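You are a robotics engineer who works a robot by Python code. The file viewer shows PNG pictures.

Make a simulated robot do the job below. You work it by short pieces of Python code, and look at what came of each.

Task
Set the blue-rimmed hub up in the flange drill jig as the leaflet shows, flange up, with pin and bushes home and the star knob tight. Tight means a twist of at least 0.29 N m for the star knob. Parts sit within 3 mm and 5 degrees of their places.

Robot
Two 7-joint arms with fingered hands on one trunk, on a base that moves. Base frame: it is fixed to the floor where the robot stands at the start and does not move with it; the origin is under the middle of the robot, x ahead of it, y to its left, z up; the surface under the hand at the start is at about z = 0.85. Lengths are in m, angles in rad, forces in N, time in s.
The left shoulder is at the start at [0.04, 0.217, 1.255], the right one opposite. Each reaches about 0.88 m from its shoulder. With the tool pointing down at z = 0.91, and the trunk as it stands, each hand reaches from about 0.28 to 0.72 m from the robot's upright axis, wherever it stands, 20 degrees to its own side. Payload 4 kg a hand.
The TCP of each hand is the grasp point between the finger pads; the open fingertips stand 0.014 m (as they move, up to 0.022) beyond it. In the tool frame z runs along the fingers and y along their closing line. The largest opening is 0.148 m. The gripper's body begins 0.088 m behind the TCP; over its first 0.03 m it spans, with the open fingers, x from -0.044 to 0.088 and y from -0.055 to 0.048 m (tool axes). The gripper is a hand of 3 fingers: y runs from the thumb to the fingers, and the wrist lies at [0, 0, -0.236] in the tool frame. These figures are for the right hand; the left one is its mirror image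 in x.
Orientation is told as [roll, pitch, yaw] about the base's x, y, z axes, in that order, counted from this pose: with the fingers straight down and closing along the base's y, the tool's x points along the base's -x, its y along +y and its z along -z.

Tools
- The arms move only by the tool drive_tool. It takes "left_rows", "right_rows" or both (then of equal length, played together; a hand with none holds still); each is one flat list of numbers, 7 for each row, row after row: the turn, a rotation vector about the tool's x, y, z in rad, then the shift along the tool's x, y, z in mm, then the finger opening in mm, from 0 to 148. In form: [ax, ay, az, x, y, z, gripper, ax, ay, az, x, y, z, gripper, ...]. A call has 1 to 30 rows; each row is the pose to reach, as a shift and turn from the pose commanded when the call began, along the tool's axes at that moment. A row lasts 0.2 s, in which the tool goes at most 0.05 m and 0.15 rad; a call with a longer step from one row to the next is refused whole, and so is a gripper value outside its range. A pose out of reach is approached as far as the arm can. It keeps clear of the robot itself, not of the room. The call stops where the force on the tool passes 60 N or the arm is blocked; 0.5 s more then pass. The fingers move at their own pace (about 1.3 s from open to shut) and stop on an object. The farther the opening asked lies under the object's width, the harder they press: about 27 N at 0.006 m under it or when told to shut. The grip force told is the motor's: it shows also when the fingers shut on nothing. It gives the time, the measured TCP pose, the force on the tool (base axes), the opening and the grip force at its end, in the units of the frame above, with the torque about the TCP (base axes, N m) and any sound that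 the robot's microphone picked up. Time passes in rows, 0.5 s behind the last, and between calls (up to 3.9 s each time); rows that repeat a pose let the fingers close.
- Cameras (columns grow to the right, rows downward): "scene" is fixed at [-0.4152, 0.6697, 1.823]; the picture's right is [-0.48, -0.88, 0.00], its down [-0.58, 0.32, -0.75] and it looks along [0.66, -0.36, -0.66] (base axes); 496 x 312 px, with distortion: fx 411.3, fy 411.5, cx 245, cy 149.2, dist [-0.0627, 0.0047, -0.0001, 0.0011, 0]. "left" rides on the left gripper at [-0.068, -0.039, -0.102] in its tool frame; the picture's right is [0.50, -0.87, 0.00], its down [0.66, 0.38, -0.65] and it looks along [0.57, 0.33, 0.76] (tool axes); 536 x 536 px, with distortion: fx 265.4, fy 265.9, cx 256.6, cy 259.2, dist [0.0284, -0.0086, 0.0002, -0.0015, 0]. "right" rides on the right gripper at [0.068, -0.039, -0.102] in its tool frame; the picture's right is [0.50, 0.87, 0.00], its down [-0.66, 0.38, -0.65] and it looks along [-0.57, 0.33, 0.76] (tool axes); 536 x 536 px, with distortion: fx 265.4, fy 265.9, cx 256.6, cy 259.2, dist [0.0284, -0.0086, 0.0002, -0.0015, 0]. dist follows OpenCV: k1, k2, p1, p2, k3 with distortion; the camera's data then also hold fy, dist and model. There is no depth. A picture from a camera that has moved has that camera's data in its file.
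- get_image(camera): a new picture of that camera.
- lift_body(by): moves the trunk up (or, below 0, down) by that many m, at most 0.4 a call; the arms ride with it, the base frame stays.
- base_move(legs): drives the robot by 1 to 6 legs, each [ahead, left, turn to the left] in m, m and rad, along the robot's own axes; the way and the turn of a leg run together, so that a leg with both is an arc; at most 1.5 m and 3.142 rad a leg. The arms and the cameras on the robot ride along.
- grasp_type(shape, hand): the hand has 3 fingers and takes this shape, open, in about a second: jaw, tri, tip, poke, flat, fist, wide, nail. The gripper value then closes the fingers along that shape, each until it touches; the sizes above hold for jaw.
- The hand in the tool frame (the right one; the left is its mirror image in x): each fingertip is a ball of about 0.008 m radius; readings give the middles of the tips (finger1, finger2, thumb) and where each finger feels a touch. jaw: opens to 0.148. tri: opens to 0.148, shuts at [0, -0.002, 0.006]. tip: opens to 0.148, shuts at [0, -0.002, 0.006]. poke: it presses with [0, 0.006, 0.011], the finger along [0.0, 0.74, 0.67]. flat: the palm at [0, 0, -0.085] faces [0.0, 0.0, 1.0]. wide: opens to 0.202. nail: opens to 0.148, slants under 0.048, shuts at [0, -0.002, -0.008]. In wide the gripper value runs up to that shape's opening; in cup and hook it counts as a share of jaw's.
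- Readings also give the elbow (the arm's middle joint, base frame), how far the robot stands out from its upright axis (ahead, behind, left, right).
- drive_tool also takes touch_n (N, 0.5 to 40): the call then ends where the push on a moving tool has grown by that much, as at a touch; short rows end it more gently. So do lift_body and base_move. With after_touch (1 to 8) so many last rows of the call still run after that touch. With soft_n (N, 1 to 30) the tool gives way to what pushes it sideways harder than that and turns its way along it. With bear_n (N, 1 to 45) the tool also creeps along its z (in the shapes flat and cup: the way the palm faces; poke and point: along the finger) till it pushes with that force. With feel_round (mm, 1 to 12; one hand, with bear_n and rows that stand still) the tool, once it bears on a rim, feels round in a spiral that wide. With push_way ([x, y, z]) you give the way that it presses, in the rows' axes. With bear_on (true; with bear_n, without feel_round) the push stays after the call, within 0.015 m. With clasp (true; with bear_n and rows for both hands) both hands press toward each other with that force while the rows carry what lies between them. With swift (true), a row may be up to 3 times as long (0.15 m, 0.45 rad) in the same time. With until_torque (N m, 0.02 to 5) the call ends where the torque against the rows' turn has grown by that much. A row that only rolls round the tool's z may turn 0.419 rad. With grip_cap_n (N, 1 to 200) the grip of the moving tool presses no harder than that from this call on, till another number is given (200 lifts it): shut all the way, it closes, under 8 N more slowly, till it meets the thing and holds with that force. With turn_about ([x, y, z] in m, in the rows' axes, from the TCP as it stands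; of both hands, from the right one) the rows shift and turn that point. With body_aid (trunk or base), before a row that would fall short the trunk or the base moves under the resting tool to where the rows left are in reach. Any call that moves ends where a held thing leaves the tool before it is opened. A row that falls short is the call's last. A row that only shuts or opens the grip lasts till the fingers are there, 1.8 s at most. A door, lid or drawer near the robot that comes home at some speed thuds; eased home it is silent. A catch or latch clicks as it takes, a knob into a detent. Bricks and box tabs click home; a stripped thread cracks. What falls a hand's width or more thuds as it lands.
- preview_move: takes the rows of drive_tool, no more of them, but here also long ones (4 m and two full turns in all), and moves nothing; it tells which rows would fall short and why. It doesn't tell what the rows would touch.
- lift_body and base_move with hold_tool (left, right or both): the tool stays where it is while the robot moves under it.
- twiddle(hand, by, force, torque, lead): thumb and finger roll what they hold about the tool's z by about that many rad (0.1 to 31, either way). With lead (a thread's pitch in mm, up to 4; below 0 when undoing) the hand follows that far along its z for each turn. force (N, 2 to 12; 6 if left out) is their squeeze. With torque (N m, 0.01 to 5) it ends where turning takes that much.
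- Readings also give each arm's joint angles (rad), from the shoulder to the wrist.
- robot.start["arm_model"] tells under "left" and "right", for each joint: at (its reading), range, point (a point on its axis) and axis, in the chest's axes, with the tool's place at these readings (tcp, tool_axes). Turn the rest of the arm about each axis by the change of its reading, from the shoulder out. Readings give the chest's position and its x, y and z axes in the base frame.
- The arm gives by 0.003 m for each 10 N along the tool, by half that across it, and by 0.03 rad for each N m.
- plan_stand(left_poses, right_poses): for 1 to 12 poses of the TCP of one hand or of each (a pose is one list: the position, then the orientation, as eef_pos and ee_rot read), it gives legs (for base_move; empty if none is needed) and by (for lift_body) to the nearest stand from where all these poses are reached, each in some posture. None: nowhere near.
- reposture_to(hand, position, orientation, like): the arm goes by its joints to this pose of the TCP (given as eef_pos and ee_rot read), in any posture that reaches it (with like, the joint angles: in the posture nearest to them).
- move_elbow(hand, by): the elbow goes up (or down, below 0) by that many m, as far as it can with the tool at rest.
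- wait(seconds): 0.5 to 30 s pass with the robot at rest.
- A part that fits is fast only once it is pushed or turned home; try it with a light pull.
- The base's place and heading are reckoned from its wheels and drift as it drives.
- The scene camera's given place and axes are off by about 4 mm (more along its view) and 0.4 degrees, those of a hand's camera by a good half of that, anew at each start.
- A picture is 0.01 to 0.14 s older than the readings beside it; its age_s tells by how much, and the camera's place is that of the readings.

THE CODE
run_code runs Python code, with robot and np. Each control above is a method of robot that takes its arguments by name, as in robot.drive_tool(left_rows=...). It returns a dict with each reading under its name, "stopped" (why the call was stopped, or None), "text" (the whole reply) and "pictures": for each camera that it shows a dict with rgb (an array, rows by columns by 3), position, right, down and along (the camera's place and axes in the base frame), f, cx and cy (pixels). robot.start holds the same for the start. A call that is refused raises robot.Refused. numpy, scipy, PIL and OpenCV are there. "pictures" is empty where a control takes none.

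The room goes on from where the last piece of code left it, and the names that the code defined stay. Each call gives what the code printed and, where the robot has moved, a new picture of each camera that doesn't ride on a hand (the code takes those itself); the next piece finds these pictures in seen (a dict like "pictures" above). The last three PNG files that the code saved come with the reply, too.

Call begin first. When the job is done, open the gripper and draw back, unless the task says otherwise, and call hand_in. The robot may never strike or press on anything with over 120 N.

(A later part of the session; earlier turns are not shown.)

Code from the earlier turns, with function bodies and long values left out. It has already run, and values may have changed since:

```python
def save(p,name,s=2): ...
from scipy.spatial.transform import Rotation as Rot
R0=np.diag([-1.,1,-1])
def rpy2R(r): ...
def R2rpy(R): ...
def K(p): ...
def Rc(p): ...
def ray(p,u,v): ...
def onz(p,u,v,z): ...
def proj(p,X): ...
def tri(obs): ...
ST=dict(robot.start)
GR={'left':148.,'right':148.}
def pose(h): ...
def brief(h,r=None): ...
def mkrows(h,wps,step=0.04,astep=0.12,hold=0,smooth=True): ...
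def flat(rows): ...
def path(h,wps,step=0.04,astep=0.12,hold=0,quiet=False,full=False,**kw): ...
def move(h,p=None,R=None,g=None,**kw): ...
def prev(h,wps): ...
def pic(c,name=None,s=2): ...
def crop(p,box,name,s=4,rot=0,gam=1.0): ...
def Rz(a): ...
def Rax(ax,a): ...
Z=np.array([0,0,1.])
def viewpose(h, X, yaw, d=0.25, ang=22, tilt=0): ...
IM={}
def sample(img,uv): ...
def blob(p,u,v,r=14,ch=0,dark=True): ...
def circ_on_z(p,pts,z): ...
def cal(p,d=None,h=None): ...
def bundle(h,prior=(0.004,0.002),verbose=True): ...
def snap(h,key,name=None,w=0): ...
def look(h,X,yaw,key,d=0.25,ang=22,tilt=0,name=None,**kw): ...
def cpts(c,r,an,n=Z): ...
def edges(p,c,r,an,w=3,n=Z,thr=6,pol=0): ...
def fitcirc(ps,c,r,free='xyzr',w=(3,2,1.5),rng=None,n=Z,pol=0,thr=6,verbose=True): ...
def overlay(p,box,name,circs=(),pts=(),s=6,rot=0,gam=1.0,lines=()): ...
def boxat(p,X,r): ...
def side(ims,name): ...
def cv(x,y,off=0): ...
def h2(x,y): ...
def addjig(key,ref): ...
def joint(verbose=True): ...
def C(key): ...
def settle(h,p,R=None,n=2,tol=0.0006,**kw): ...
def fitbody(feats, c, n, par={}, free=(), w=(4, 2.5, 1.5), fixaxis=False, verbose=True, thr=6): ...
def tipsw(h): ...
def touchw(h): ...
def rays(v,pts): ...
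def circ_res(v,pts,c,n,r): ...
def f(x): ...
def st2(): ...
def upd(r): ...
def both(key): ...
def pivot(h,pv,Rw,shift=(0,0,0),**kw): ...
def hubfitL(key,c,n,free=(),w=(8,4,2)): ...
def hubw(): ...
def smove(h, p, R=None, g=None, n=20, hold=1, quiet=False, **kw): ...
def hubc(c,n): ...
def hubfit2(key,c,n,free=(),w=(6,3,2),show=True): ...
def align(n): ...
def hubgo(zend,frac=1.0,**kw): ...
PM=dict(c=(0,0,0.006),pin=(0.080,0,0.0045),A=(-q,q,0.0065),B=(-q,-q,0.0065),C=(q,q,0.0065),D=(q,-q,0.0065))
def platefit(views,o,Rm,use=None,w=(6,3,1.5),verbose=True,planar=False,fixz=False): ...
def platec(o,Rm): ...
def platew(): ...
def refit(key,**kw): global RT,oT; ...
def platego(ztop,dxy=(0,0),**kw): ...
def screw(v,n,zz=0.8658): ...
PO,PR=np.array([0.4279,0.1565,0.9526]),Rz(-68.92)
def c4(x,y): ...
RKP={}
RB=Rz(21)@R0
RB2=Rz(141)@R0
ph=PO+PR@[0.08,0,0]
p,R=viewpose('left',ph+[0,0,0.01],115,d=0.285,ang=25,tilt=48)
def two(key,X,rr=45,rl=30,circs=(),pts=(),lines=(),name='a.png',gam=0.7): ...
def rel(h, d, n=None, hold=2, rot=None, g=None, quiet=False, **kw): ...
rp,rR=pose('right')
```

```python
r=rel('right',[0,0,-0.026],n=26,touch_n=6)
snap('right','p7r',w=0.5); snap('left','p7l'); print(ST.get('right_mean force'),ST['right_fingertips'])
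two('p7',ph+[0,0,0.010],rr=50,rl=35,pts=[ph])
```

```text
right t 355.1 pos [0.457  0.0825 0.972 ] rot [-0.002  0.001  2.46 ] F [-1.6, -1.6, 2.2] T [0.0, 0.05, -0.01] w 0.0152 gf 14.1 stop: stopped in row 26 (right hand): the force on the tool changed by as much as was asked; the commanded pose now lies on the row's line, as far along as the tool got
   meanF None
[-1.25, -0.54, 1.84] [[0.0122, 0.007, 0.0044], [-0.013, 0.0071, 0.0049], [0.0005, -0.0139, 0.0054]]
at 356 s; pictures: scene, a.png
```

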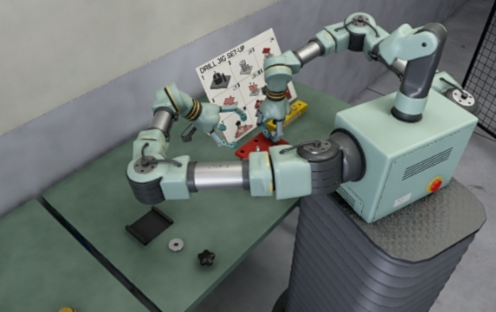

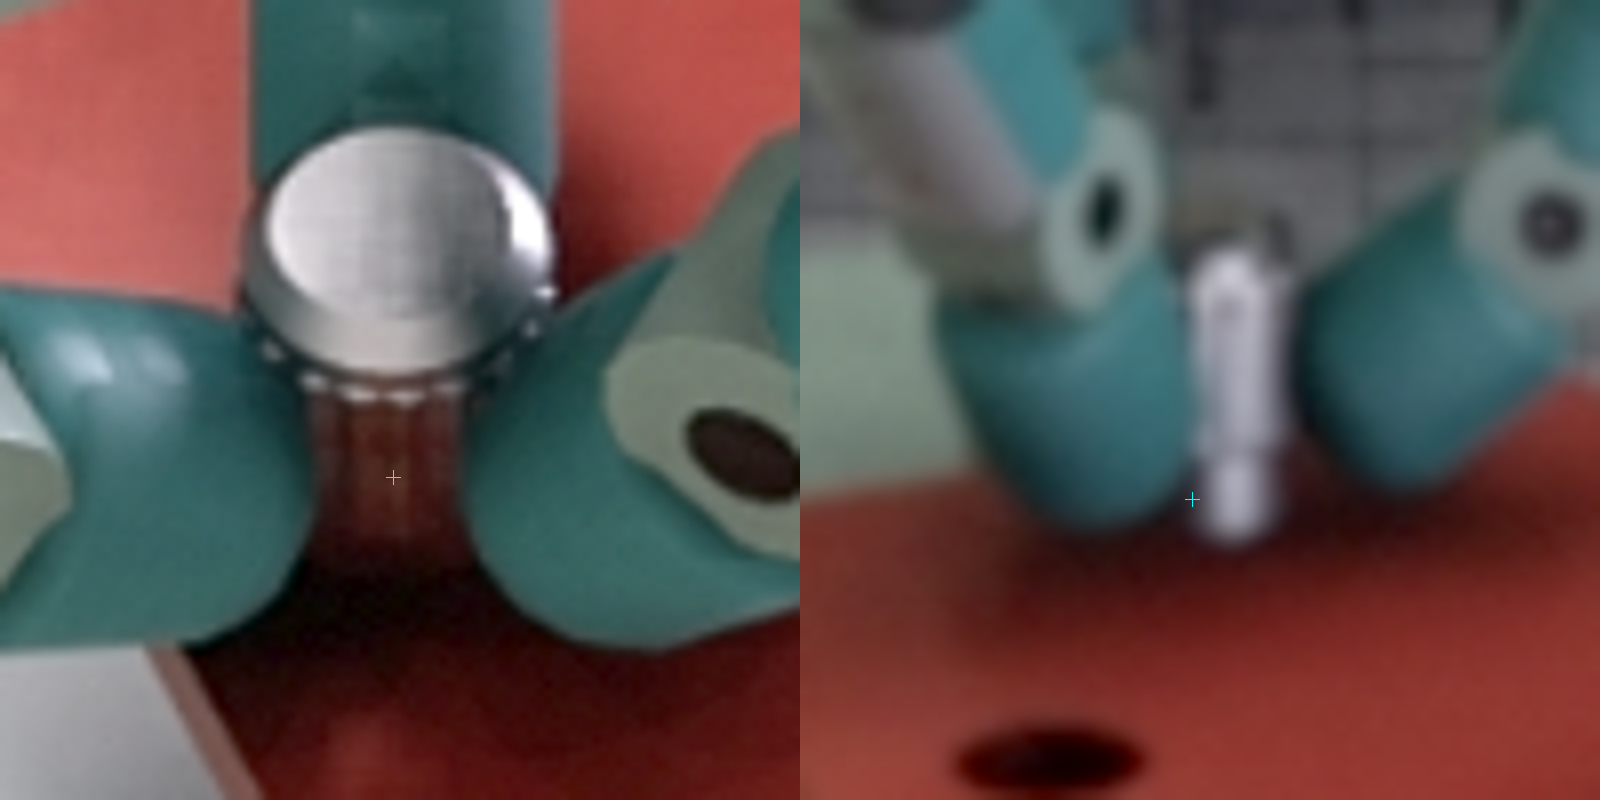

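```python
r=rel('right',[0,0,0],n=1,hold=7,bear_n=8); print(r['text'][-400:]); print(ST['right_fingertips'])
move('right',g=40,hold=1)
rp,rR=pose('right'); move('right',[rp[0],rp[1],1.03],step=0.012,hold=1)
snap('right','p8r',w=0.5); snap('left','p8l')
o,Rm=platefit([C('p8r')],PO,PR,use=['A','B','C','D'])
two('p8',ph+[0,0,0.010],rr=50,rl=35,circs=[np.r_[ph,0.009],np.r_[ph+[0,0,0.025],0.0075]])
```

```text
right t 357.4 pos [0.4561 0.0825 0.9718] rot [-0.002  0.003  2.458] F [-0.6, -2.8, 7.4] T [-0.01, 0.03, 0.03] w 0.016 gf 15.1 stop: None
   meanF [-1.45, -1.67, 5.67]
, -1.848, 1.656, -1.817, 1.524, 0.264]
right_elbow: [0.4295, -0.1856, 1.2805]
right joints allow a turn about the tool's z of: [3.316, -3.142]
trunk travel left (down, up): [-0.381, 0.125]
robot x, y, heading: [0.0299, 0.0012, 0.001]
stands out: [0.534, 0.276, 0.613, 0.276]
chest position: [0.0341, 0.0016, 1.2104]
chest axes: [[1.0, 0.0001, -0.0036], [-0.0001, 1.0, -0.0016], [0.0036, 0.0016, 1.0]]
[[0.0124, 0.0085, 0.0053], [-0.0117, 0.0069, 0.0055], [0.0008, -0.0129, 0.0046]]
right t 360.0 pos [0.4556 0.0819 0.9721] rot [-0.002  0.003  2.46 ] F [0.2, 0.1, -0.3] T [-0.01, 0.0, 0.03] w 0.0405 gf 0.0 stop: None
right t 361.5 pos [0.4562 0.0824 1.0275] rot [-0.002  0.003  2.46 ] F [-0.5, -0.8, 0.3] T [-0.02, 0.0, 0.01] w 0.0404 gf 0.1 stop: None
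plate [0.4271 0.1549 0.9524] n [-0.0016  0.0011  1.    ] az -69.12 dr 0.0004 res 0.14 [20, 36, 36, 36]
at 362 s; pictures: scene, a.png
```

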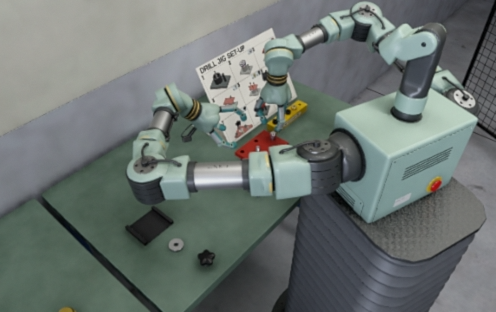

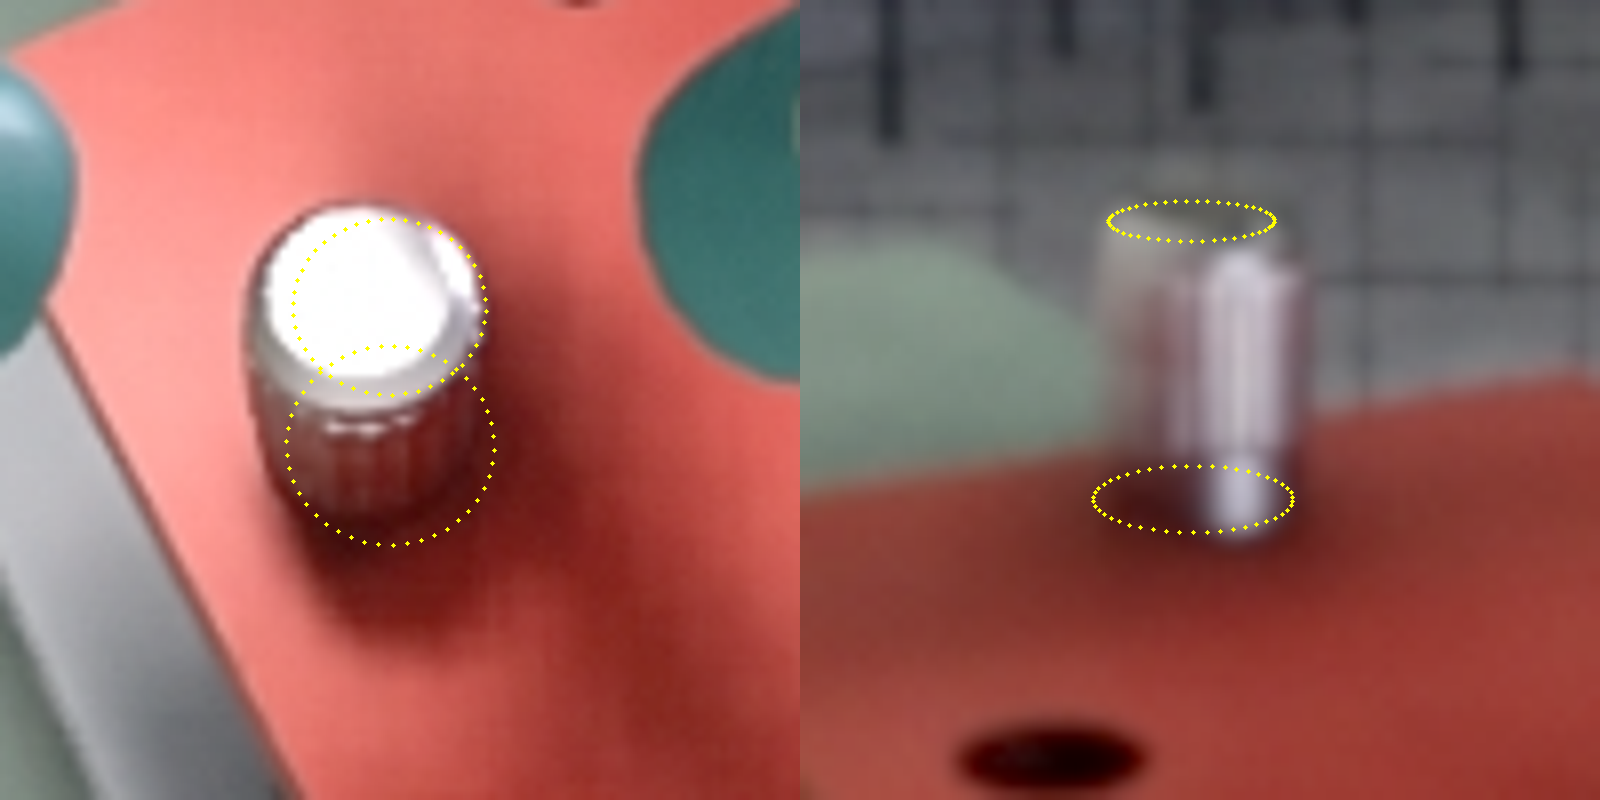

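```python
PO,PR=np.array([0.4277,0.1561,0.9526]),Rz(-69.05)
def hole(k): return PO+PR@[PM[k][0],PM[k][1],0]
def fetch1(n_,key):
    X=RKP[n_]; rp,rR=pose('right')
    path('right',[([rp[0],rp[1],1.04],None,38),([0.54,-0.02,1.04],Rz(75)@R0,38),([X[0],X[1],0.98],RB,38)],step=0.03,astep=0.12,quiet=True)
    smove('right',[X[0],X[1],0.925],RB,n=6,hold=1,quiet=True)
    snap('right',key,w=0.6); rp,rR=pose('right')
    c=fitcirc([C(key)],X,0.011,free='xy',rng=[(90,270)],w=(3,2,1.5))
    # offset of the bush from the tool axis, from the picture alone (fixed camera-to-tool pose)
    cam=C(key); cT_=CAMR.T@np.eye(3)
    Y=CAMP+CAMR@(Rc(cam).T@(c[:3]-cam['position']))
    print('bush in tool',Y,'by readings',rR.T@(c[:3]-rp))
    d=rR@Y; d[2]=0.8975-rp[2]
    r=rel('right',d*[1,1,0],hold=1,quiet=True)
    r=rel('right',d*[0,0,1],n=8,touch_n=4)
    snap('right',key+'b',w=0.5); brief('right')
    return r
# mean camera pose in the tool frame
def camtool(h):
    ks=[k for k in IM if IM[k].get('h')==h and 'tp' in IM[k]]
    Ps=[];Rs=[]
    for k in ks:
        v=cal(IM[k]); Ps.append(IM[k]['tR'].T@(v['position']-IM[k]['tp'])); Rs.append(IM[k]['tR'].T@Rc(v))
    print(h,len(ks),np.median(Ps,0),np.std(Ps,0)); return np.median(Ps,0),Rot.from_matrix(Rs).mean().as_matrix()
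CAMP,CAMR=camtool('right'); CAMPL,CAMRL=camtool('left')
def toolview(key):
    v=dict(IM[key]); P_,R_=(CAMP,CAMR) if v['h']=='right' else (CAMPL,CAMRL)
    v['position']=P_; v['right'],v['down'],v['along']=R_.T; return v
# where the held pin's head was, in the tool frame, seen by the picture
v=toolview('p3'); cp=fitcirc([v],[0,0,-0.0062],0.0072,free='xyr',n=Z,w=(4,2,1.5))
r=fetch1('g','g1')
overlay(toolview('g1b'),(140,140,380,340),'a.png',[np.r_[0,0,0.0036,0.011]],ST['right_fingertips'],s=4.5)
```

```text
right 41 [ 0.066  -0.041  -0.1019] [0.0011 0.0009 0.0011]
left 42 [-0.0685 -0.0415 -0.1009] [0.0012 0.0008 0.0011]
circle [-0.0003 -0.0002 -0.0062  0.0088] n [68] med res 0.18
circle [ 0.6459 -0.1341  0.8939  0.011 ] n [46] med res 0.38
bush in tool [-0.0009  0.0008  0.0315] by readings [-0.0016  0.0009  0.0316]
right t 371.2 pos [ 0.6467 -0.1352  0.898 ] rot [ 0.005 -0.001  0.369] F [0.5, -1.5, 0.2] T [-0.01, -0.01, 0.02] w 0.0382 gf 0.1 stop: None
   meanF [-0.36, 0.0, -0.39]
right t 371.7 pos [ 0.6466 -0.1353  0.898 ] rot [ 0.005 -0.001  0.369] F [0.6, 0.2, 0.6] T [-0.02, 0.03, 0.02] w 0.0382 gf 0.0 stop: None
at 372 s; pictures: scene, a.png
```

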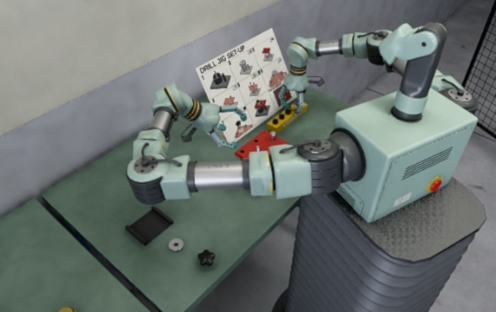

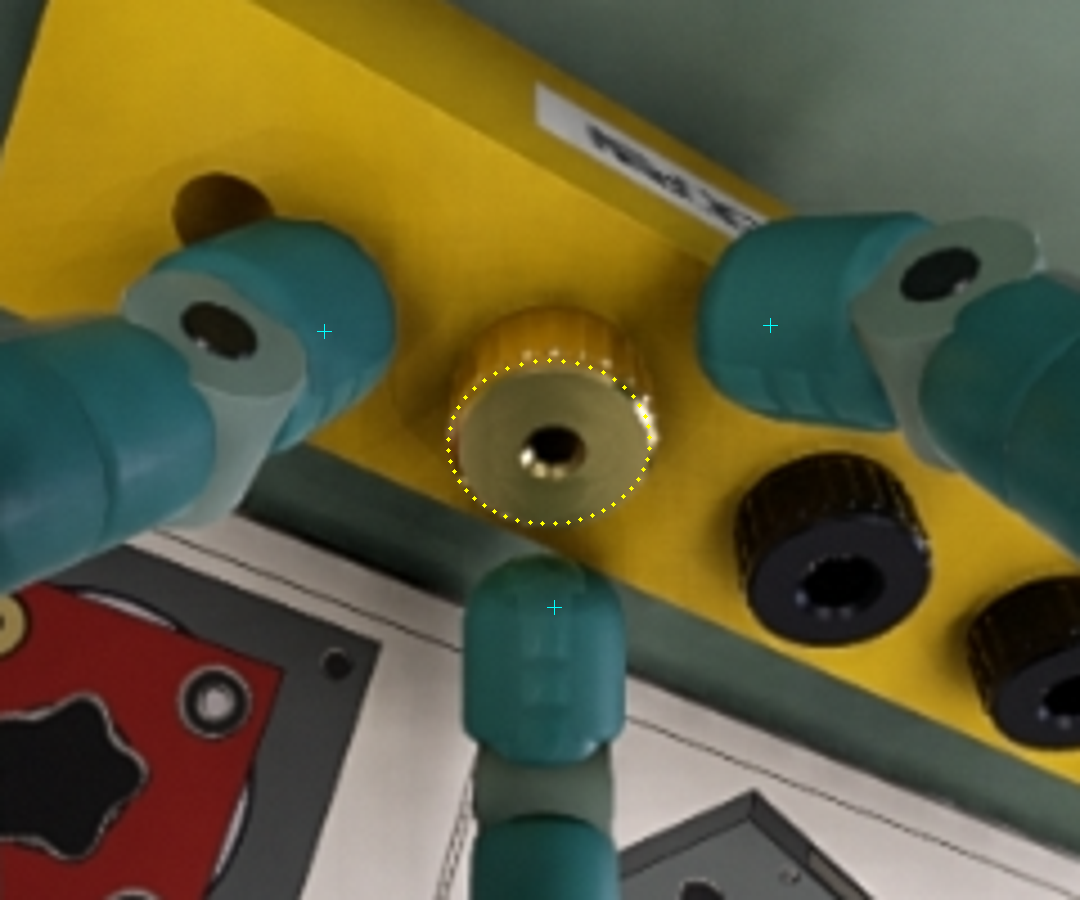

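```python
r=rel('right',[0,0,-0.005],n=8,touch_n=3,hold=1); print(ST.get('right_touch'))
upd(robot.wait(seconds=0.5)); brief('right'); print(ST.get('right_mean force'),ST.get('right_touch'))
rel('right',[0,0,0.0004],g=28,hold=1,grip_cap_n=12)
r=rel('right',[0,0,0],g=0,hold=4,grip_cap_n=12); print(ST['right_fingertips'],ST.get('right_touch'))
snap('right','g2'); zg=pose('right')[0][2]
r=rel('right',[0,0,0.032],n=12,touch_n=8); print(ST['right_fingertips'],ST.get('right_touch'))
snap('right','g3',w=0.5)
side([overlay(C(k),(180,120,340,300),None,s=5) for k in ['g2','g3']],'a.png')
```

```text
right t 373.5 pos [ 0.6453 -0.1339  0.8975] rot [ 0.004 -0.001  0.369] F [0.0, 0.2, 0.6] T [0.0, 0.01, 0.01] w 0.0385 gf 0.0 stop: stopped in row 6 (right hand): the force on the tool changed by as much as was asked; the commanded pose now lies on the row's line, as far along as the tool got
   meanF None
[None, None, [0.0012, -0.0292, 0.0149]]
right t 374.0 pos [ 0.6453 -0.134   0.8975] rot [ 0.005 -0.001  0.369] F [1.1, -0.6, 1.3] T [-0.02, -0.03, 0.0] w 0.0385 gf 0.0 stop: None
[0.01, 0.37, 1.06] [None, None, [0.0006, -0.0287, 0.0152]]
right t 375.4 pos [ 0.6475 -0.1352  0.897 ] rot [ 0.005 -0.001  0.369] F [0.7, 0.5, 0.1] T [-0.02, 0.0, -0.03] w 0.0292 gf 0.0 stop: None
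   meanF None
right t 377.1 pos [ 0.6473 -0.1355  0.8967] rot [ 0.005 -0.001  0.368] F [-0.4, -0.4, -0.4] T [0.03, 0.03, 0.03] w 0.0177 gf 8.3 stop: None
   meanF [-0.37, -0.03, 0.34]
[[0.0151, 0.0088, 0.0071], [-0.0143, 0.0077, 0.0055], [0.0001, -0.0156, 0.0053]] [[0.0095, 0.005, 0.0061], [-0.0086, 0.0058, 0.0059], [0.001, -0.0104, 0.0064]]
right t 380.1 pos [ 0.646  -0.134   0.9295] rot [ 0.005 -0.001  0.369] F [0.6, -0.1, -1.4] T [-0.01, 0.0, -0.02] w 0.0175 gf 7.8 stop: None
   meanF [-0.35, -0.12, -0.76]
[[0.0146, 0.0075, 0.0062], [-0.0136, 0.0081, 0.0051], [0.0001, -0.0156, 0.0053]] [[0.0108, 0.0058, 0.0064], [-0.0077, 0.0044, 0.0055], [0.0007, -0.0102, 0.006]]
at 381 s; pictures: scene, a.png
```

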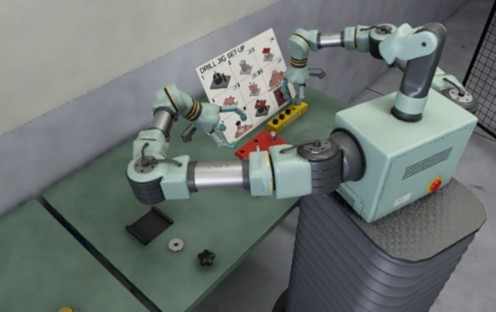

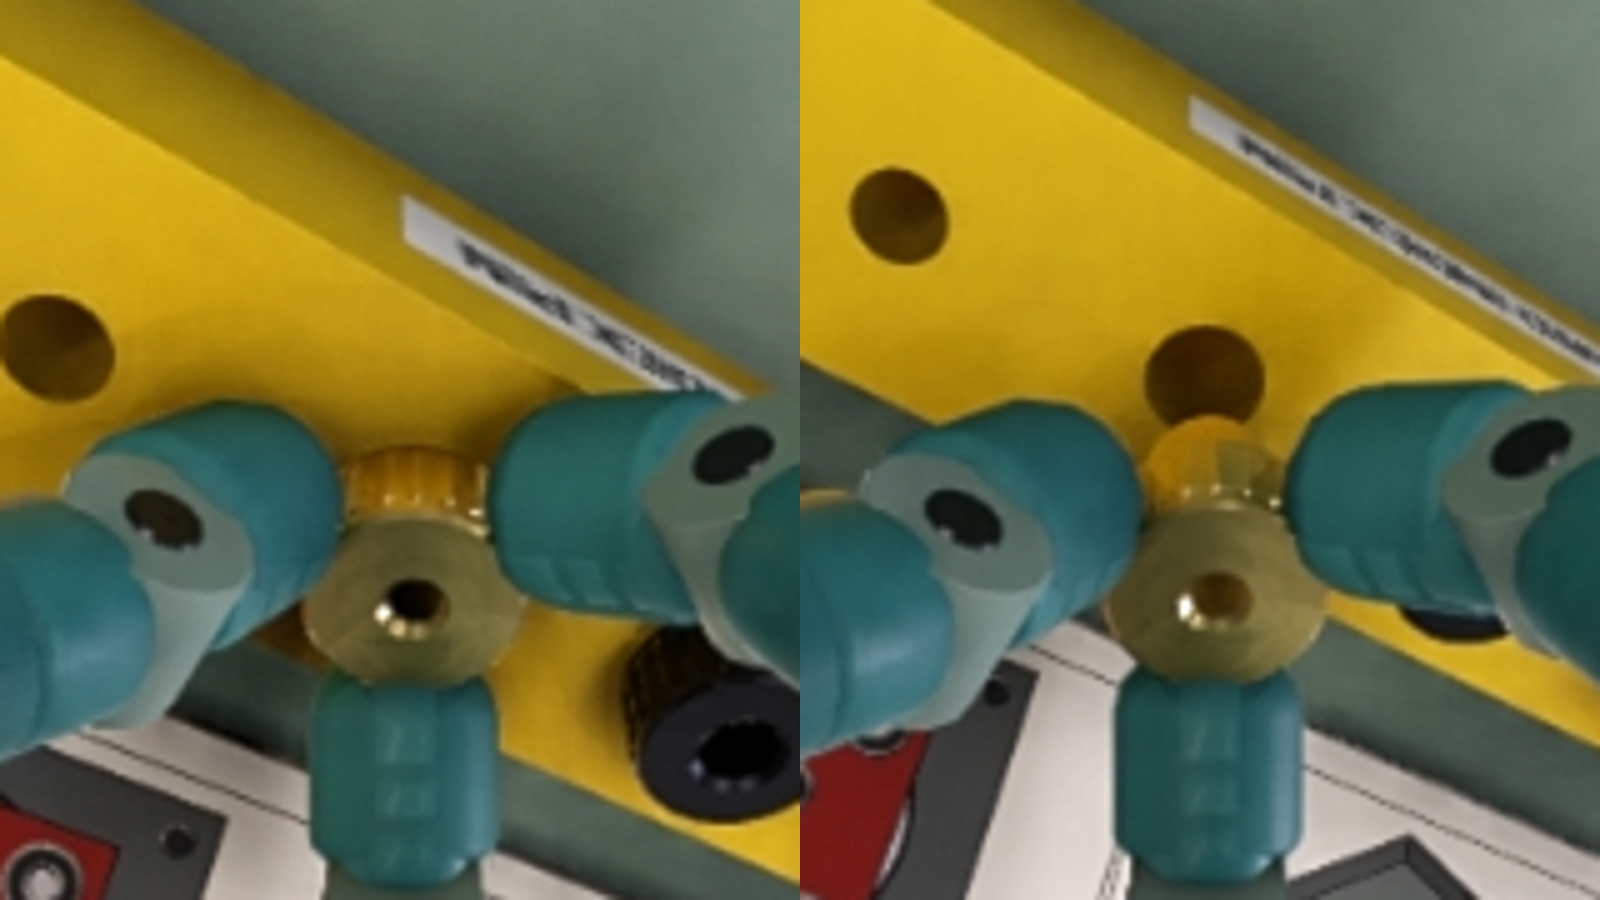

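```python
def observe(k,yaw=115,d=0.285):
    p,R=viewpose('left',hole(k)+[0,0,0.005],yaw,d=d,ang=25,tilt=48); move('left',p,R,80,step=0.025,astep=0.1,hold=1,quiet=True)
def carry(k,yaw,key):
    X=hole(k); R=Rz(yaw)@R0; rp,rR=pose('right')
    r=path('right',[([rp[0]-0.02,rp[1],1.02],RB,None),([0.52,0.0,1.04],Rz((21+yaw)/2)@R0,None),([X[0],X[1],1.03],R,None)],step=0.022,astep=0.11,hold=1,quiet=True)
    assert not r['stopped']
    smove('right',[X[0],X[1],0.989],R,n=6,hold=1,quiet=True)
    snap('right',key+'r',w=0.8); snap('left',key+'l'); brief('right')
    rp,rR=pose('right')
    two(key,X+[0,0,0.012],rr=45,rl=28,pts=[rp+rR@[0,0,0.028],X])
observe('D'); carry('D',110,'g4')
```

```text
right t 389.2 pos [0.4069 0.1098 0.988 ] rot [-0.005  0.003  1.918] F [-0.6, 0.1, -0.6] T [0.01, -0.02, 0.01] w 0.0172 gf 10.1 stop: None
at 389 s; pictures: scene, a.png
```

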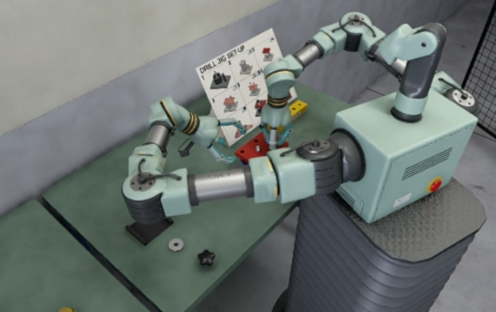

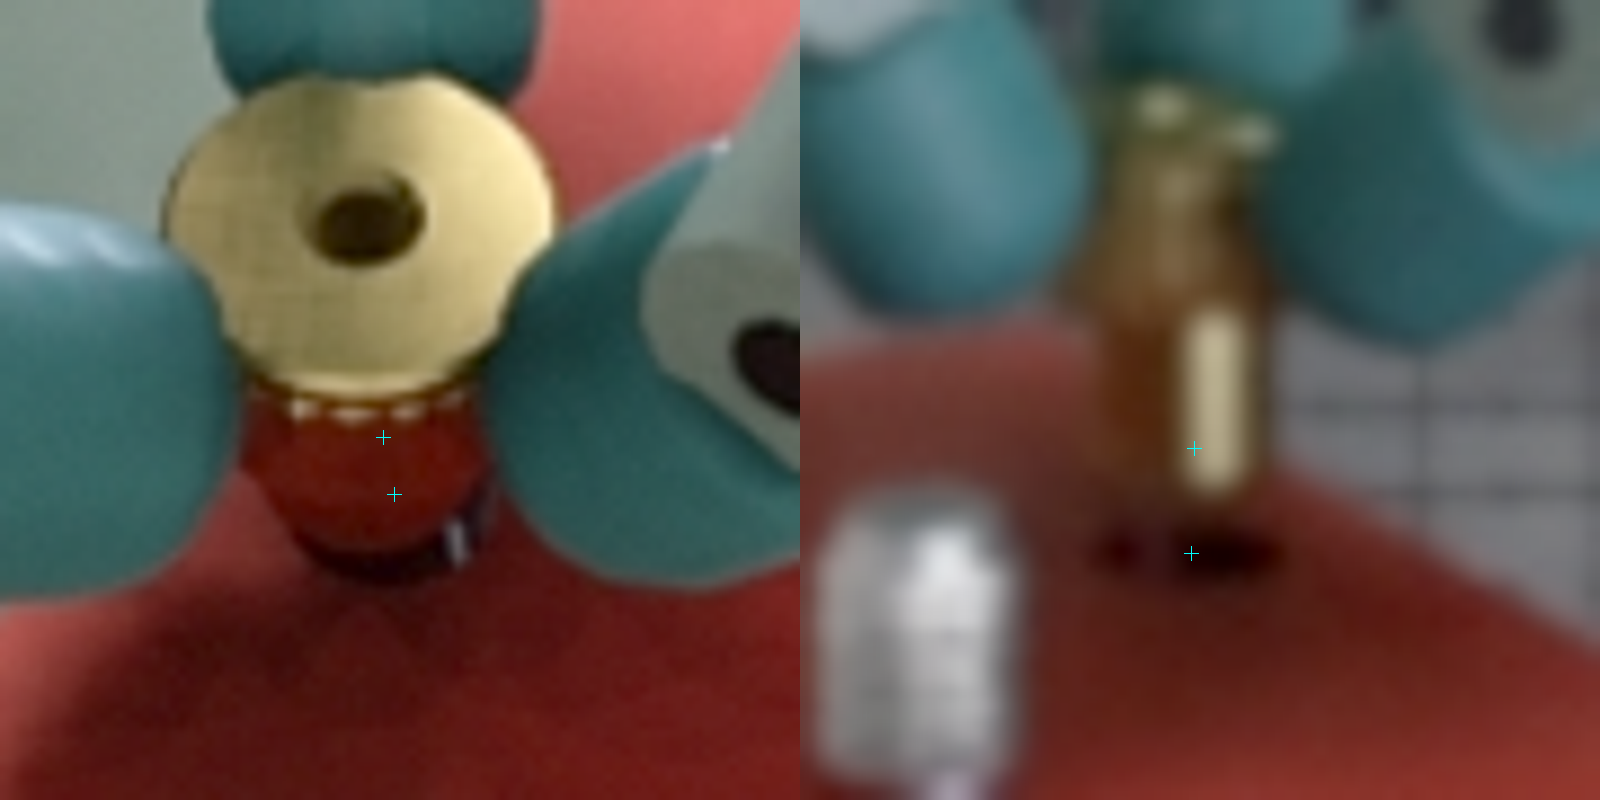

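```python
def peek(k,key,rr=45,rl=28,zt=0.031):
    snap('right',key+'r',w=0.6); snap('left',key+'l'); brief('right'); print(ST.get('right_mean force'),ST['right_fingertips']); rp,rR=pose('right')
    two(key,hole(k)+[0,0,0.012],rr=rr,rl=rl,pts=[rp+rR@[0,0,zt],hole(k)],gam=0.6)
rel('right',[0,0.0016,-0.001],quiet=True); peek('D','g5')
```

```text
right t 390.5 pos [0.4077 0.1116 0.9873] rot [-0.005  0.003  1.918] F [-0.3, 0.8, -1.1] T [0.0, 0.02, 0.0] w 0.0172 gf 10.3 stop: None
[-0.17, -0.02, -0.29] [[0.0147, 0.0077, 0.0065], [-0.0142, 0.0073, 0.005], [0.0001, -0.0156, 0.0053]]
at 391 s; pictures: scene, a.png
```

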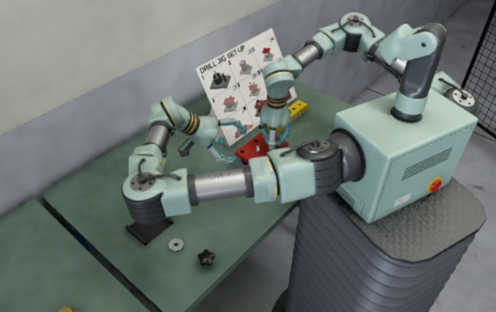

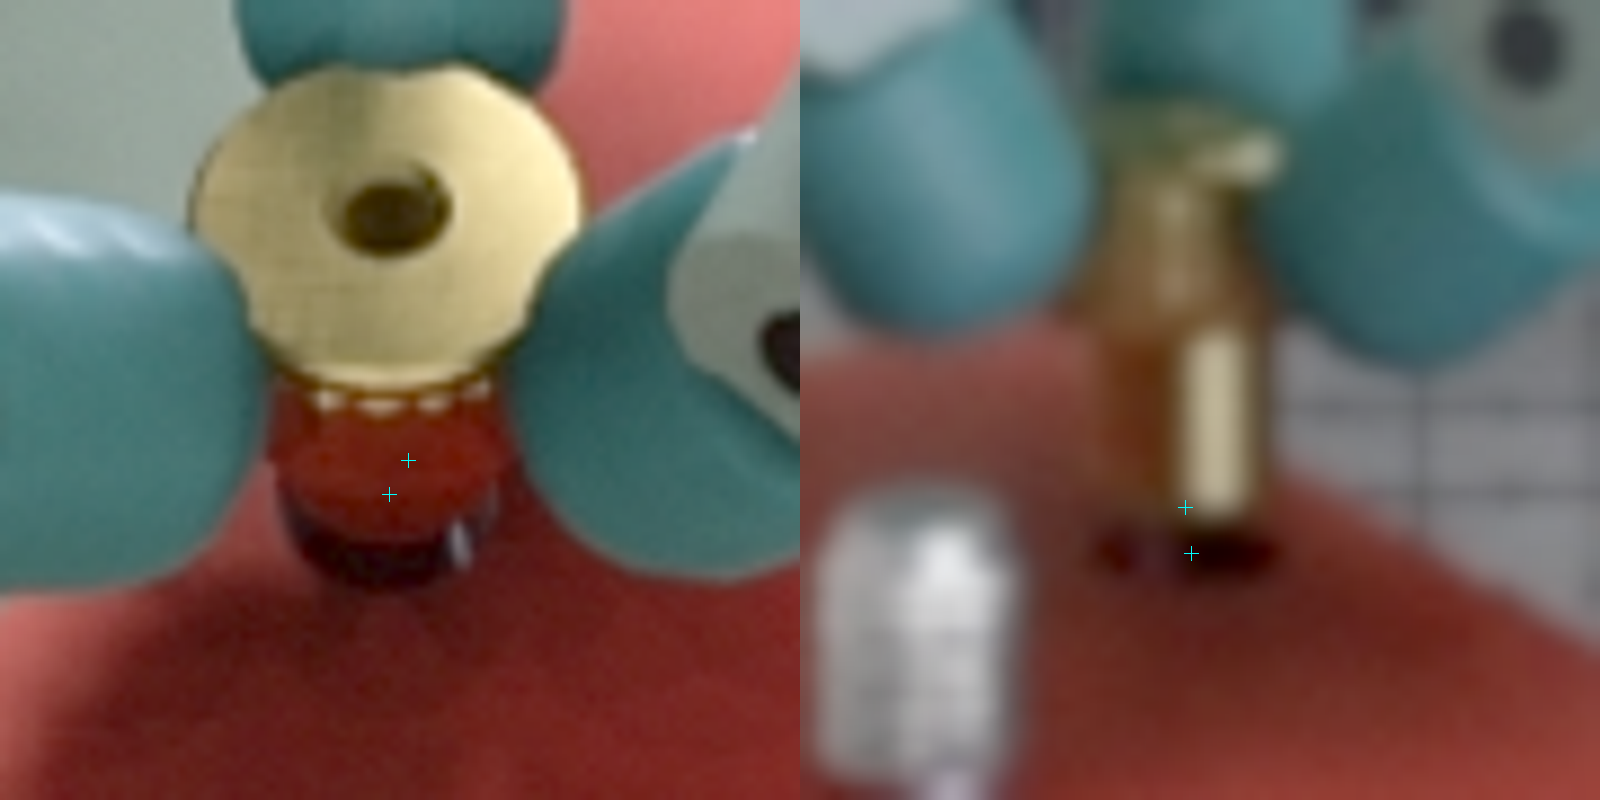

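```python
r=rel('right',[0,0,-0.023],n=23,touch_n=4); peek('D','g6'); print(ST.get('right_touch'))
```

```text
right t 395.4 pos [0.4071 0.1116 0.9688] rot [-0.005  0.003  1.918] F [-0.5, 1.2, 0.3] T [-0.05, 0.01, 0.01] w 0.0178 gf 12.8 stop: stopped in row 22 (right hand): the force on the tool changed by as much as was asked; the commanded pose now lies on the row's line, as far along as the tool got
   meanF None
right t 396.0 pos [0.4071 0.1115 0.9688] rot [-0.005  0.001  1.918] F [-0.6, 2.2, 1.0] T [0.02, -0.05, -0.02] w 0.0179 gf 8.4 stop: None
[0.01, 1.26, 1.18] [[0.0137, 0.0082, 0.0054], [-0.0142, 0.0068, 0.0047], [0.0001, -0.0156, 0.0053]]
[[0.0106, 0.0053, 0.0062], [-0.0093, 0.0048, 0.0051], [0.0014, -0.0105, 0.0061]]
at 396 s; pictures: scene, a.png
```

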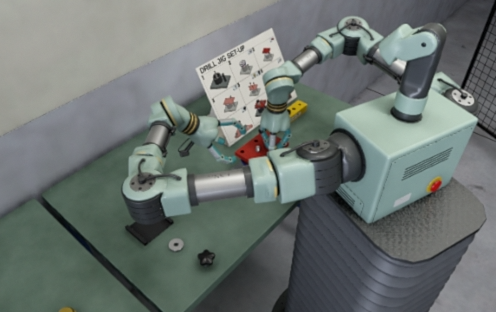

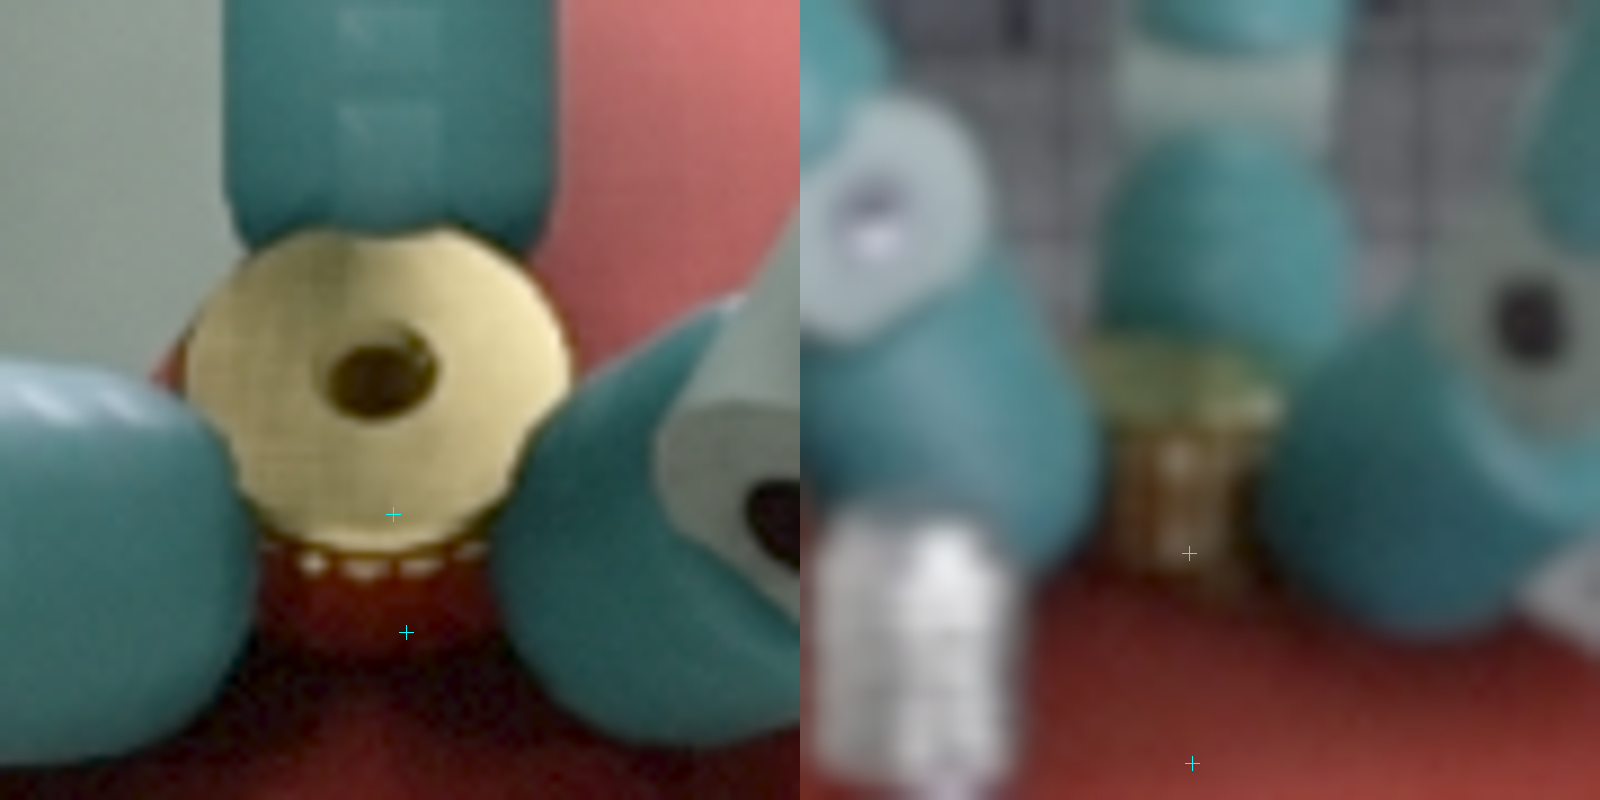

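```python
def finish(k,key):
    r=rel('right',[0,0,0],n=1,hold=5,bear_n=5)
    rel('right',[0,0,0.0015],g=34,hold=3,quiet=True)
    rel('right',[0,0,0.022],n=4,hold=0,quiet=True)
    rel('right',[0,0,0],g=4,hold=3,quiet=True)
    r=rel('right',[0,0,-0.016],n=10,touch_n=5,hold=0); 
    r=rel('right',[0,0,0],n=1,hold=6,bear_n=9); print(ST['right_fingertips'],ST.get('right_touch'))
    rel('right',[0,0,0.02],n=3,hold=0,quiet=True)
    rel('right',[0,0,0.035],n=3,g=50,hold=1,quiet=True)
    snap('right',key+'r',w=0.5); snap('left',key+'l')
    X=hole(k); two(key,X+[0,0,0.006],rr=45,rl=28,circs=[np.r_[X,0.011],np.r_[X+[0,0,0.012],0.011]])
finish('D','g7')
```

```text
right t 397.4 pos [0.4073 0.1117 0.9687] rot [-0.005  0.001  1.917] F [0.5, 0.6, 5.5] T [0.02, -0.01, -0.03] w 0.0179 gf 12.1 stop: None
   meanF [-0.16, 0.06, 3.51]
right t 404.8 pos [0.4077 0.1114 0.9812] rot [-0.003  0.001  1.915] F [-1.1, -0.2, 2.8] T [0.01, 0.0, -0.02] w 0.0035 gf 0.0 stop: stopped in row 9 (right hand): the force on the tool changed by as much as was asked; the commanded pose now lies on the row's line, as far along as the tool got
   meanF None
right t 406.4 pos [0.4071 0.111  0.9811] rot [-0.008  0.     1.92 ] F [-0.2, 0.4, 8.7] T [-0.01, 0.05, 0.01] w 0.005 gf 0.1 stop: None
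   meanF [-0.1, 0.05, 7.06]
[[0.0094, 0.0054, 0.005], [-0.0076, 0.0048, 0.0049], [-0.0013, -0.01, 0.0057]] [[0.006, 0.0048, 0.0139], [-0.0063, 0.0047, 0.0142], [0.0008, -0.011, 0.0152]]
at 409 s; pictures: scene, a.png
```

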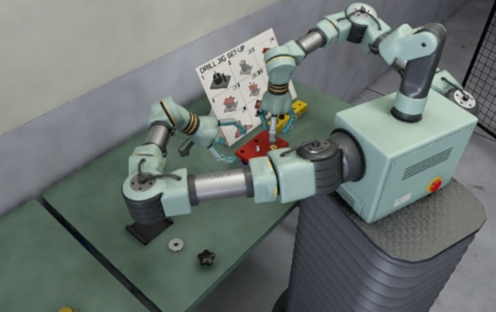

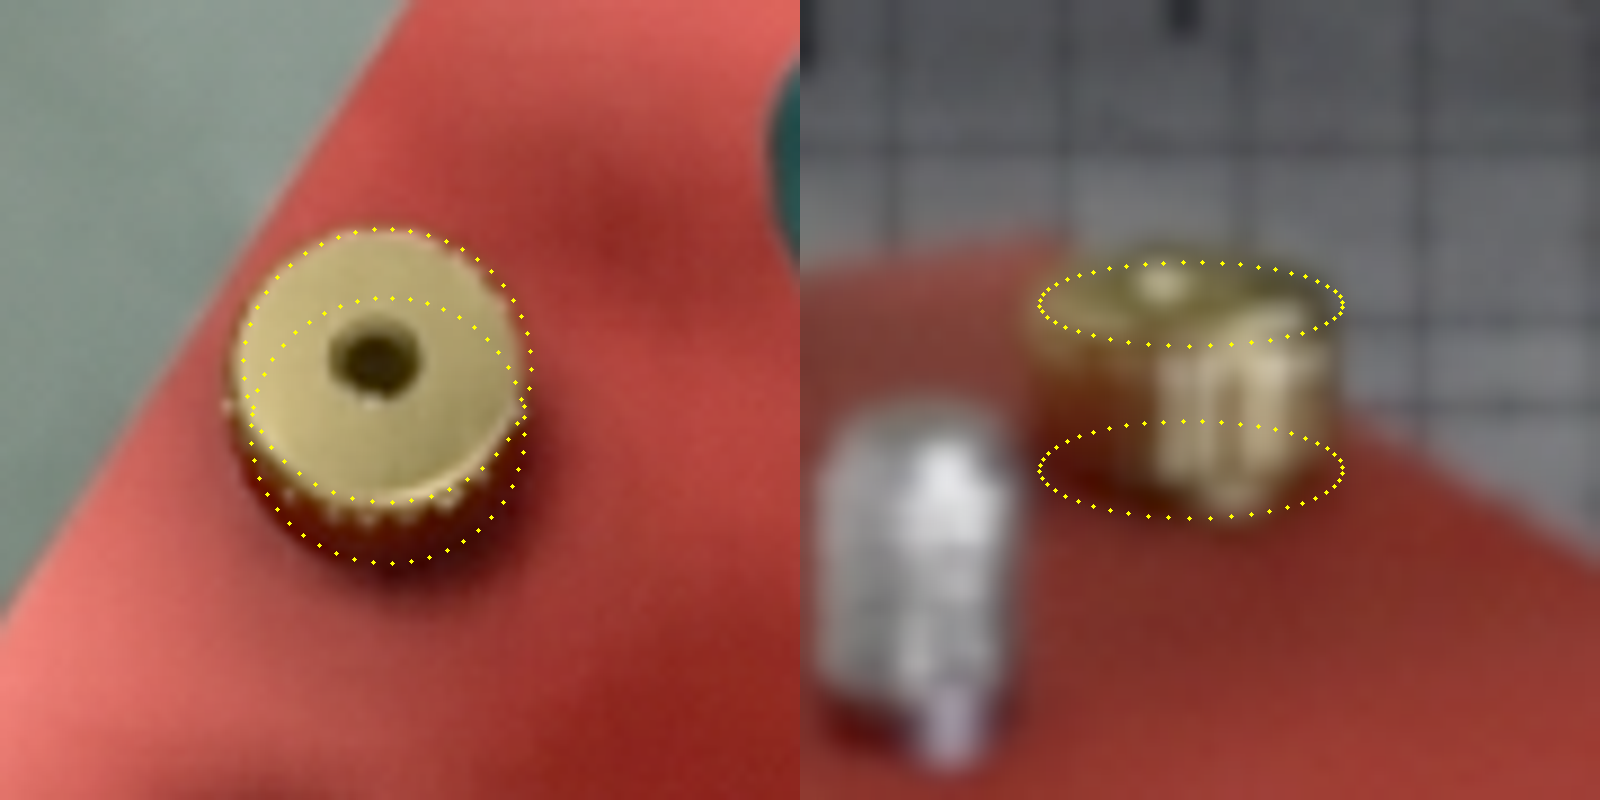

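```python
def fetch2(key):
    r=rel('right',[0,0,-0.005],n=8,touch_n=3,hold=1); print(ST.get('right_touch'))
    rel('right',[0,0,0.0004],g=28,hold=1,grip_cap_n=12,quiet=True)
    r=rel('right',[0,0,0],g=0,hold=4,grip_cap_n=12); print(ST['right_fingertips'],ST.get('right_touch'))
    snap('right',key+'c')
    assert 0.014<ST['right_width']<0.024
    r=rel('right',[0,0,0.032],n=12,touch_n=8); print(ST['right_fingertips'],ST.get('right_touch'))
    snap('right',key+'d',w=0.5)
    side([overlay(C(key+k),(180,120,340,300),None,s=3.5,gam=0.6) for k in ['b','c','d']],'b.png')
    assert not r['stopped'] and 0.014<ST['right_width']<0.024
fetch1('b1','b1'); fetch2('b1')
```

```text
circle [ 0.6314 -0.0967  0.8937  0.011 ] n [46] med res 0.09
bush in tool [-0.0018  0.0002  0.0317] by readings [-0.0013 -0.0003  0.0311]
right t 417.6 pos [ 0.6317 -0.0961  0.8979] rot [ 0.008 -0.001  0.364] F [0.0, -0.3, 0.4] T [0.01, 0.01, -0.03] w 0.0377 gf 0.1 stop: None
   meanF [0.63, 0.09, -0.19]
right t 418.1 pos [ 0.6317 -0.0961  0.898 ] rot [ 0.008 -0.001  0.364] F [-0.1, -0.3, -0.3] T [-0.03, -0.03, -0.02] w 0.0377 gf 0.0 stop: None
right t 419.8 pos [ 0.6319 -0.097   0.897 ] rot [ 0.008 -0.001  0.364] F [-0.2, 0.2, 1.0] T [0.01, 0.03, 0.0] w 0.0377 gf 0.1 stop: stopped in row 6 (right hand): the force on the tool changed by as much as was asked; the commanded pose now lies on the row's line, as far along as the tool got
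   meanF None
[None, None, [0.0008, -0.0296, 0.0154]]
right t 422.7 pos [ 0.6314 -0.0969  0.8975] rot [ 0.008 -0.001  0.364] F [0.2, 0.1, -0.4] T [-0.02, 0.03, -0.02] w 0.0173 gf 8.1 stop: None
   meanF [0.18, 0.01, 0.1]
[[0.0155, 0.0074, 0.0061], [-0.0141, 0.0077, 0.0061], [-0.0002, -0.0165, 0.006]] [[0.01, 0.0048, 0.0056], [-0.0085, 0.0048, 0.0056], [0.0008, -0.0114, 0.0054]]
right t 425.7 pos [ 0.6301 -0.0968  0.9294] rot [ 0.008 -0.001  0.364] F [0.0, 0.7, 0.0] T [0.01, 0.0, 0.01] w 0.0174 gf 8.3 stop: None
   meanF [0.0, 0.18, -0.65]
[[0.0155, 0.0074, 0.0061], [-0.0141, 0.0077, 0.0061], [0.0003, -0.017, 0.0065]] [[0.0108, 0.0048, 0.0055], [-0.0089, 0.0051, 0.0052], [0.001, -0.0109, 0.0057]]
at 426 s; pictures: scene, b.png
```

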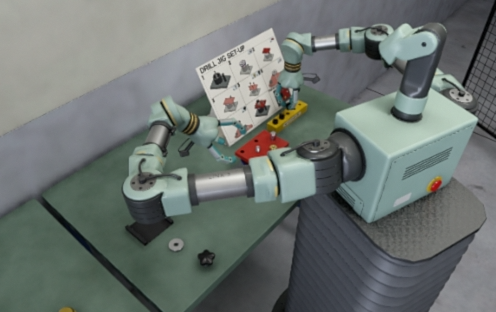

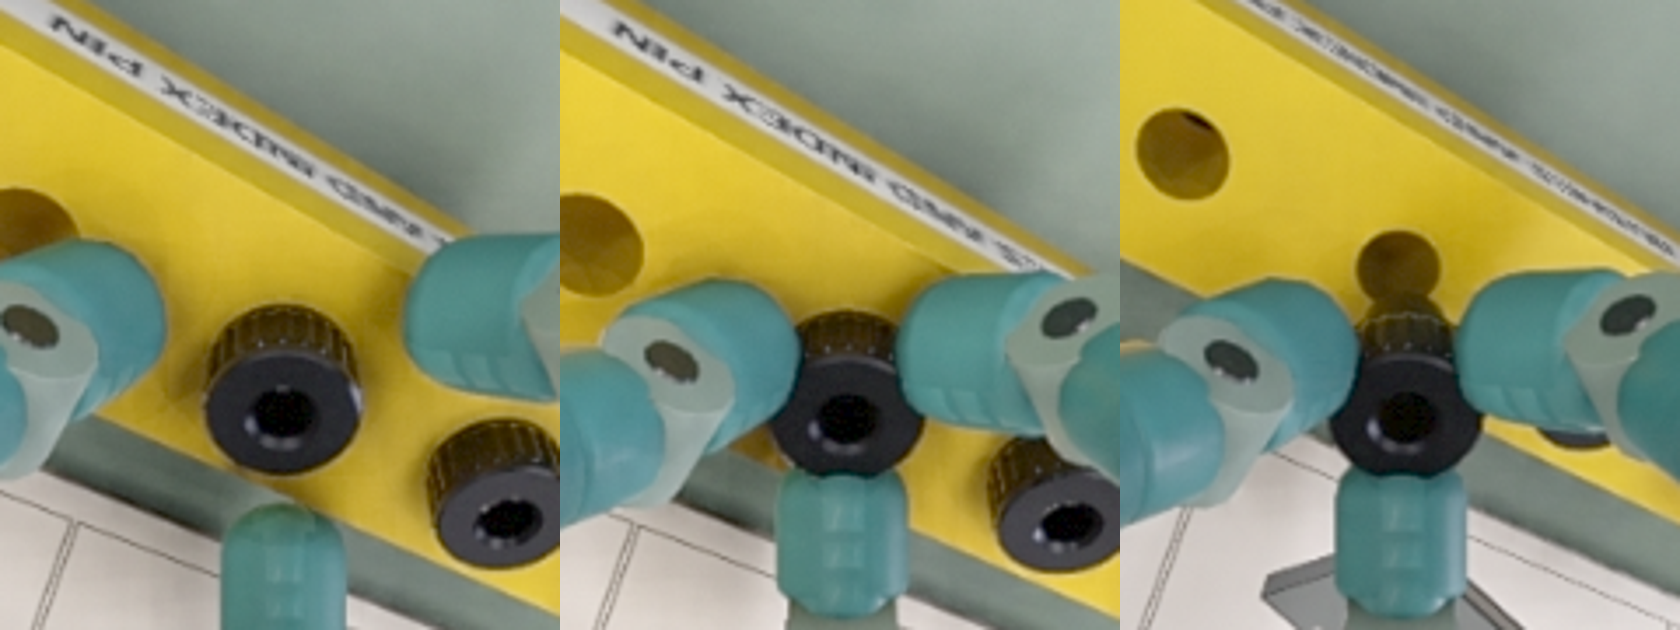

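```python
def offs(k,key,show=True):
    # hole and bush in the right tool's frame, from the right picture
    v=toolview(key+'r'); rp,rR=IM[key+'r']['tp'],IM[key+'r']['tR']
    o,Rm=rR.T@(PO-rp),rR.T@PR
    hb=fitcirc([v],[0,0,0.003],0.0052,free='xyr',w=(4,2,1.5),thr=2,verbose=False)
    vw=C(key+'r'); hz=hole(k)+[0,0,0.0005]
    hc=fitcirc([vw],hz,0.0069,free='xy',rng=[(-100,100)],w=(4,2,1.5),pol=1,verbose=False)
    Y=CAMP+CAMR@(Rc(vw).T@(hc[:3]-vw['position']))
    print('hole in tool',Y,'bush bore',hb,'move (base)',rR@Y)
    return rR@Y,hc,hb
def carry(k,yaw,key):
    X=hole(k); R=Rz(yaw)@R0; rp,rR=pose('right')
    r=path('right',[([rp[0]-0.02,rp[1],1.02],RB,None),([0.52,0.0,1.04],Rz((21+yaw)/2)@R0,None),([X[0],X[1],1.03],R,None)],step=0.022,astep=0.12,hold=1,quiet=True)
    assert not r['stopped']
    smove('right',[X[0],X[1],1.004],R,n=5,hold=1,quiet=True)
    snap('right',key+'r',w=0.8); snap('left',key+'l'); brief('right')
    d,hc,hb=offs(k,key)
    side([overlay(C(key+'r'),(200,130,330,280),None,[hc],s=5,gam=0.55,rot=180),overlay(toolview(key+'r'),(200,130,330,280),None,[hb,np.r_[0,0,0.003,0.011],np.r_[0,0,0.030,0.0065]],s=5,gam=0.55,rot=180)],'b.png')
    rel('right',[d[0],d[1],0.9875-pose('right')[0][2]],quiet=True)
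    peek(k,key+'x')
observe('C'); carry('C',165,'b1e')
```

```text
right t 435.6 pos [0.473  0.1353 1.0045] rot [ 0.    -0.002  2.881] F [0.4, 0.3, -0.4] T [0.03, 0.0, 0.0] w 0.0179 gf 8.0 stop: None
hole in tool [-0.0023 -0.001   0.0499] bush bore [-0.0002 -0.0006  0.003   0.0046] move (base) [-0.0021  0.0016 -0.0499]
right t 437.9 pos [0.4707 0.1372 0.9864] rot [ 0.    -0.002  2.881] F [0.6, -1.1, 0.1] T [-0.01, -0.01, 0.02] w 0.0179 gf 8.6 stop: None
[0.42, 0.38, -0.67] [[0.0155, 0.0074, 0.0061], [-0.0134, 0.0067, 0.0061], [-0.0004, -0.0155, 0.0062]]
at 438 s; pictures: scene, b.png, a.png
```

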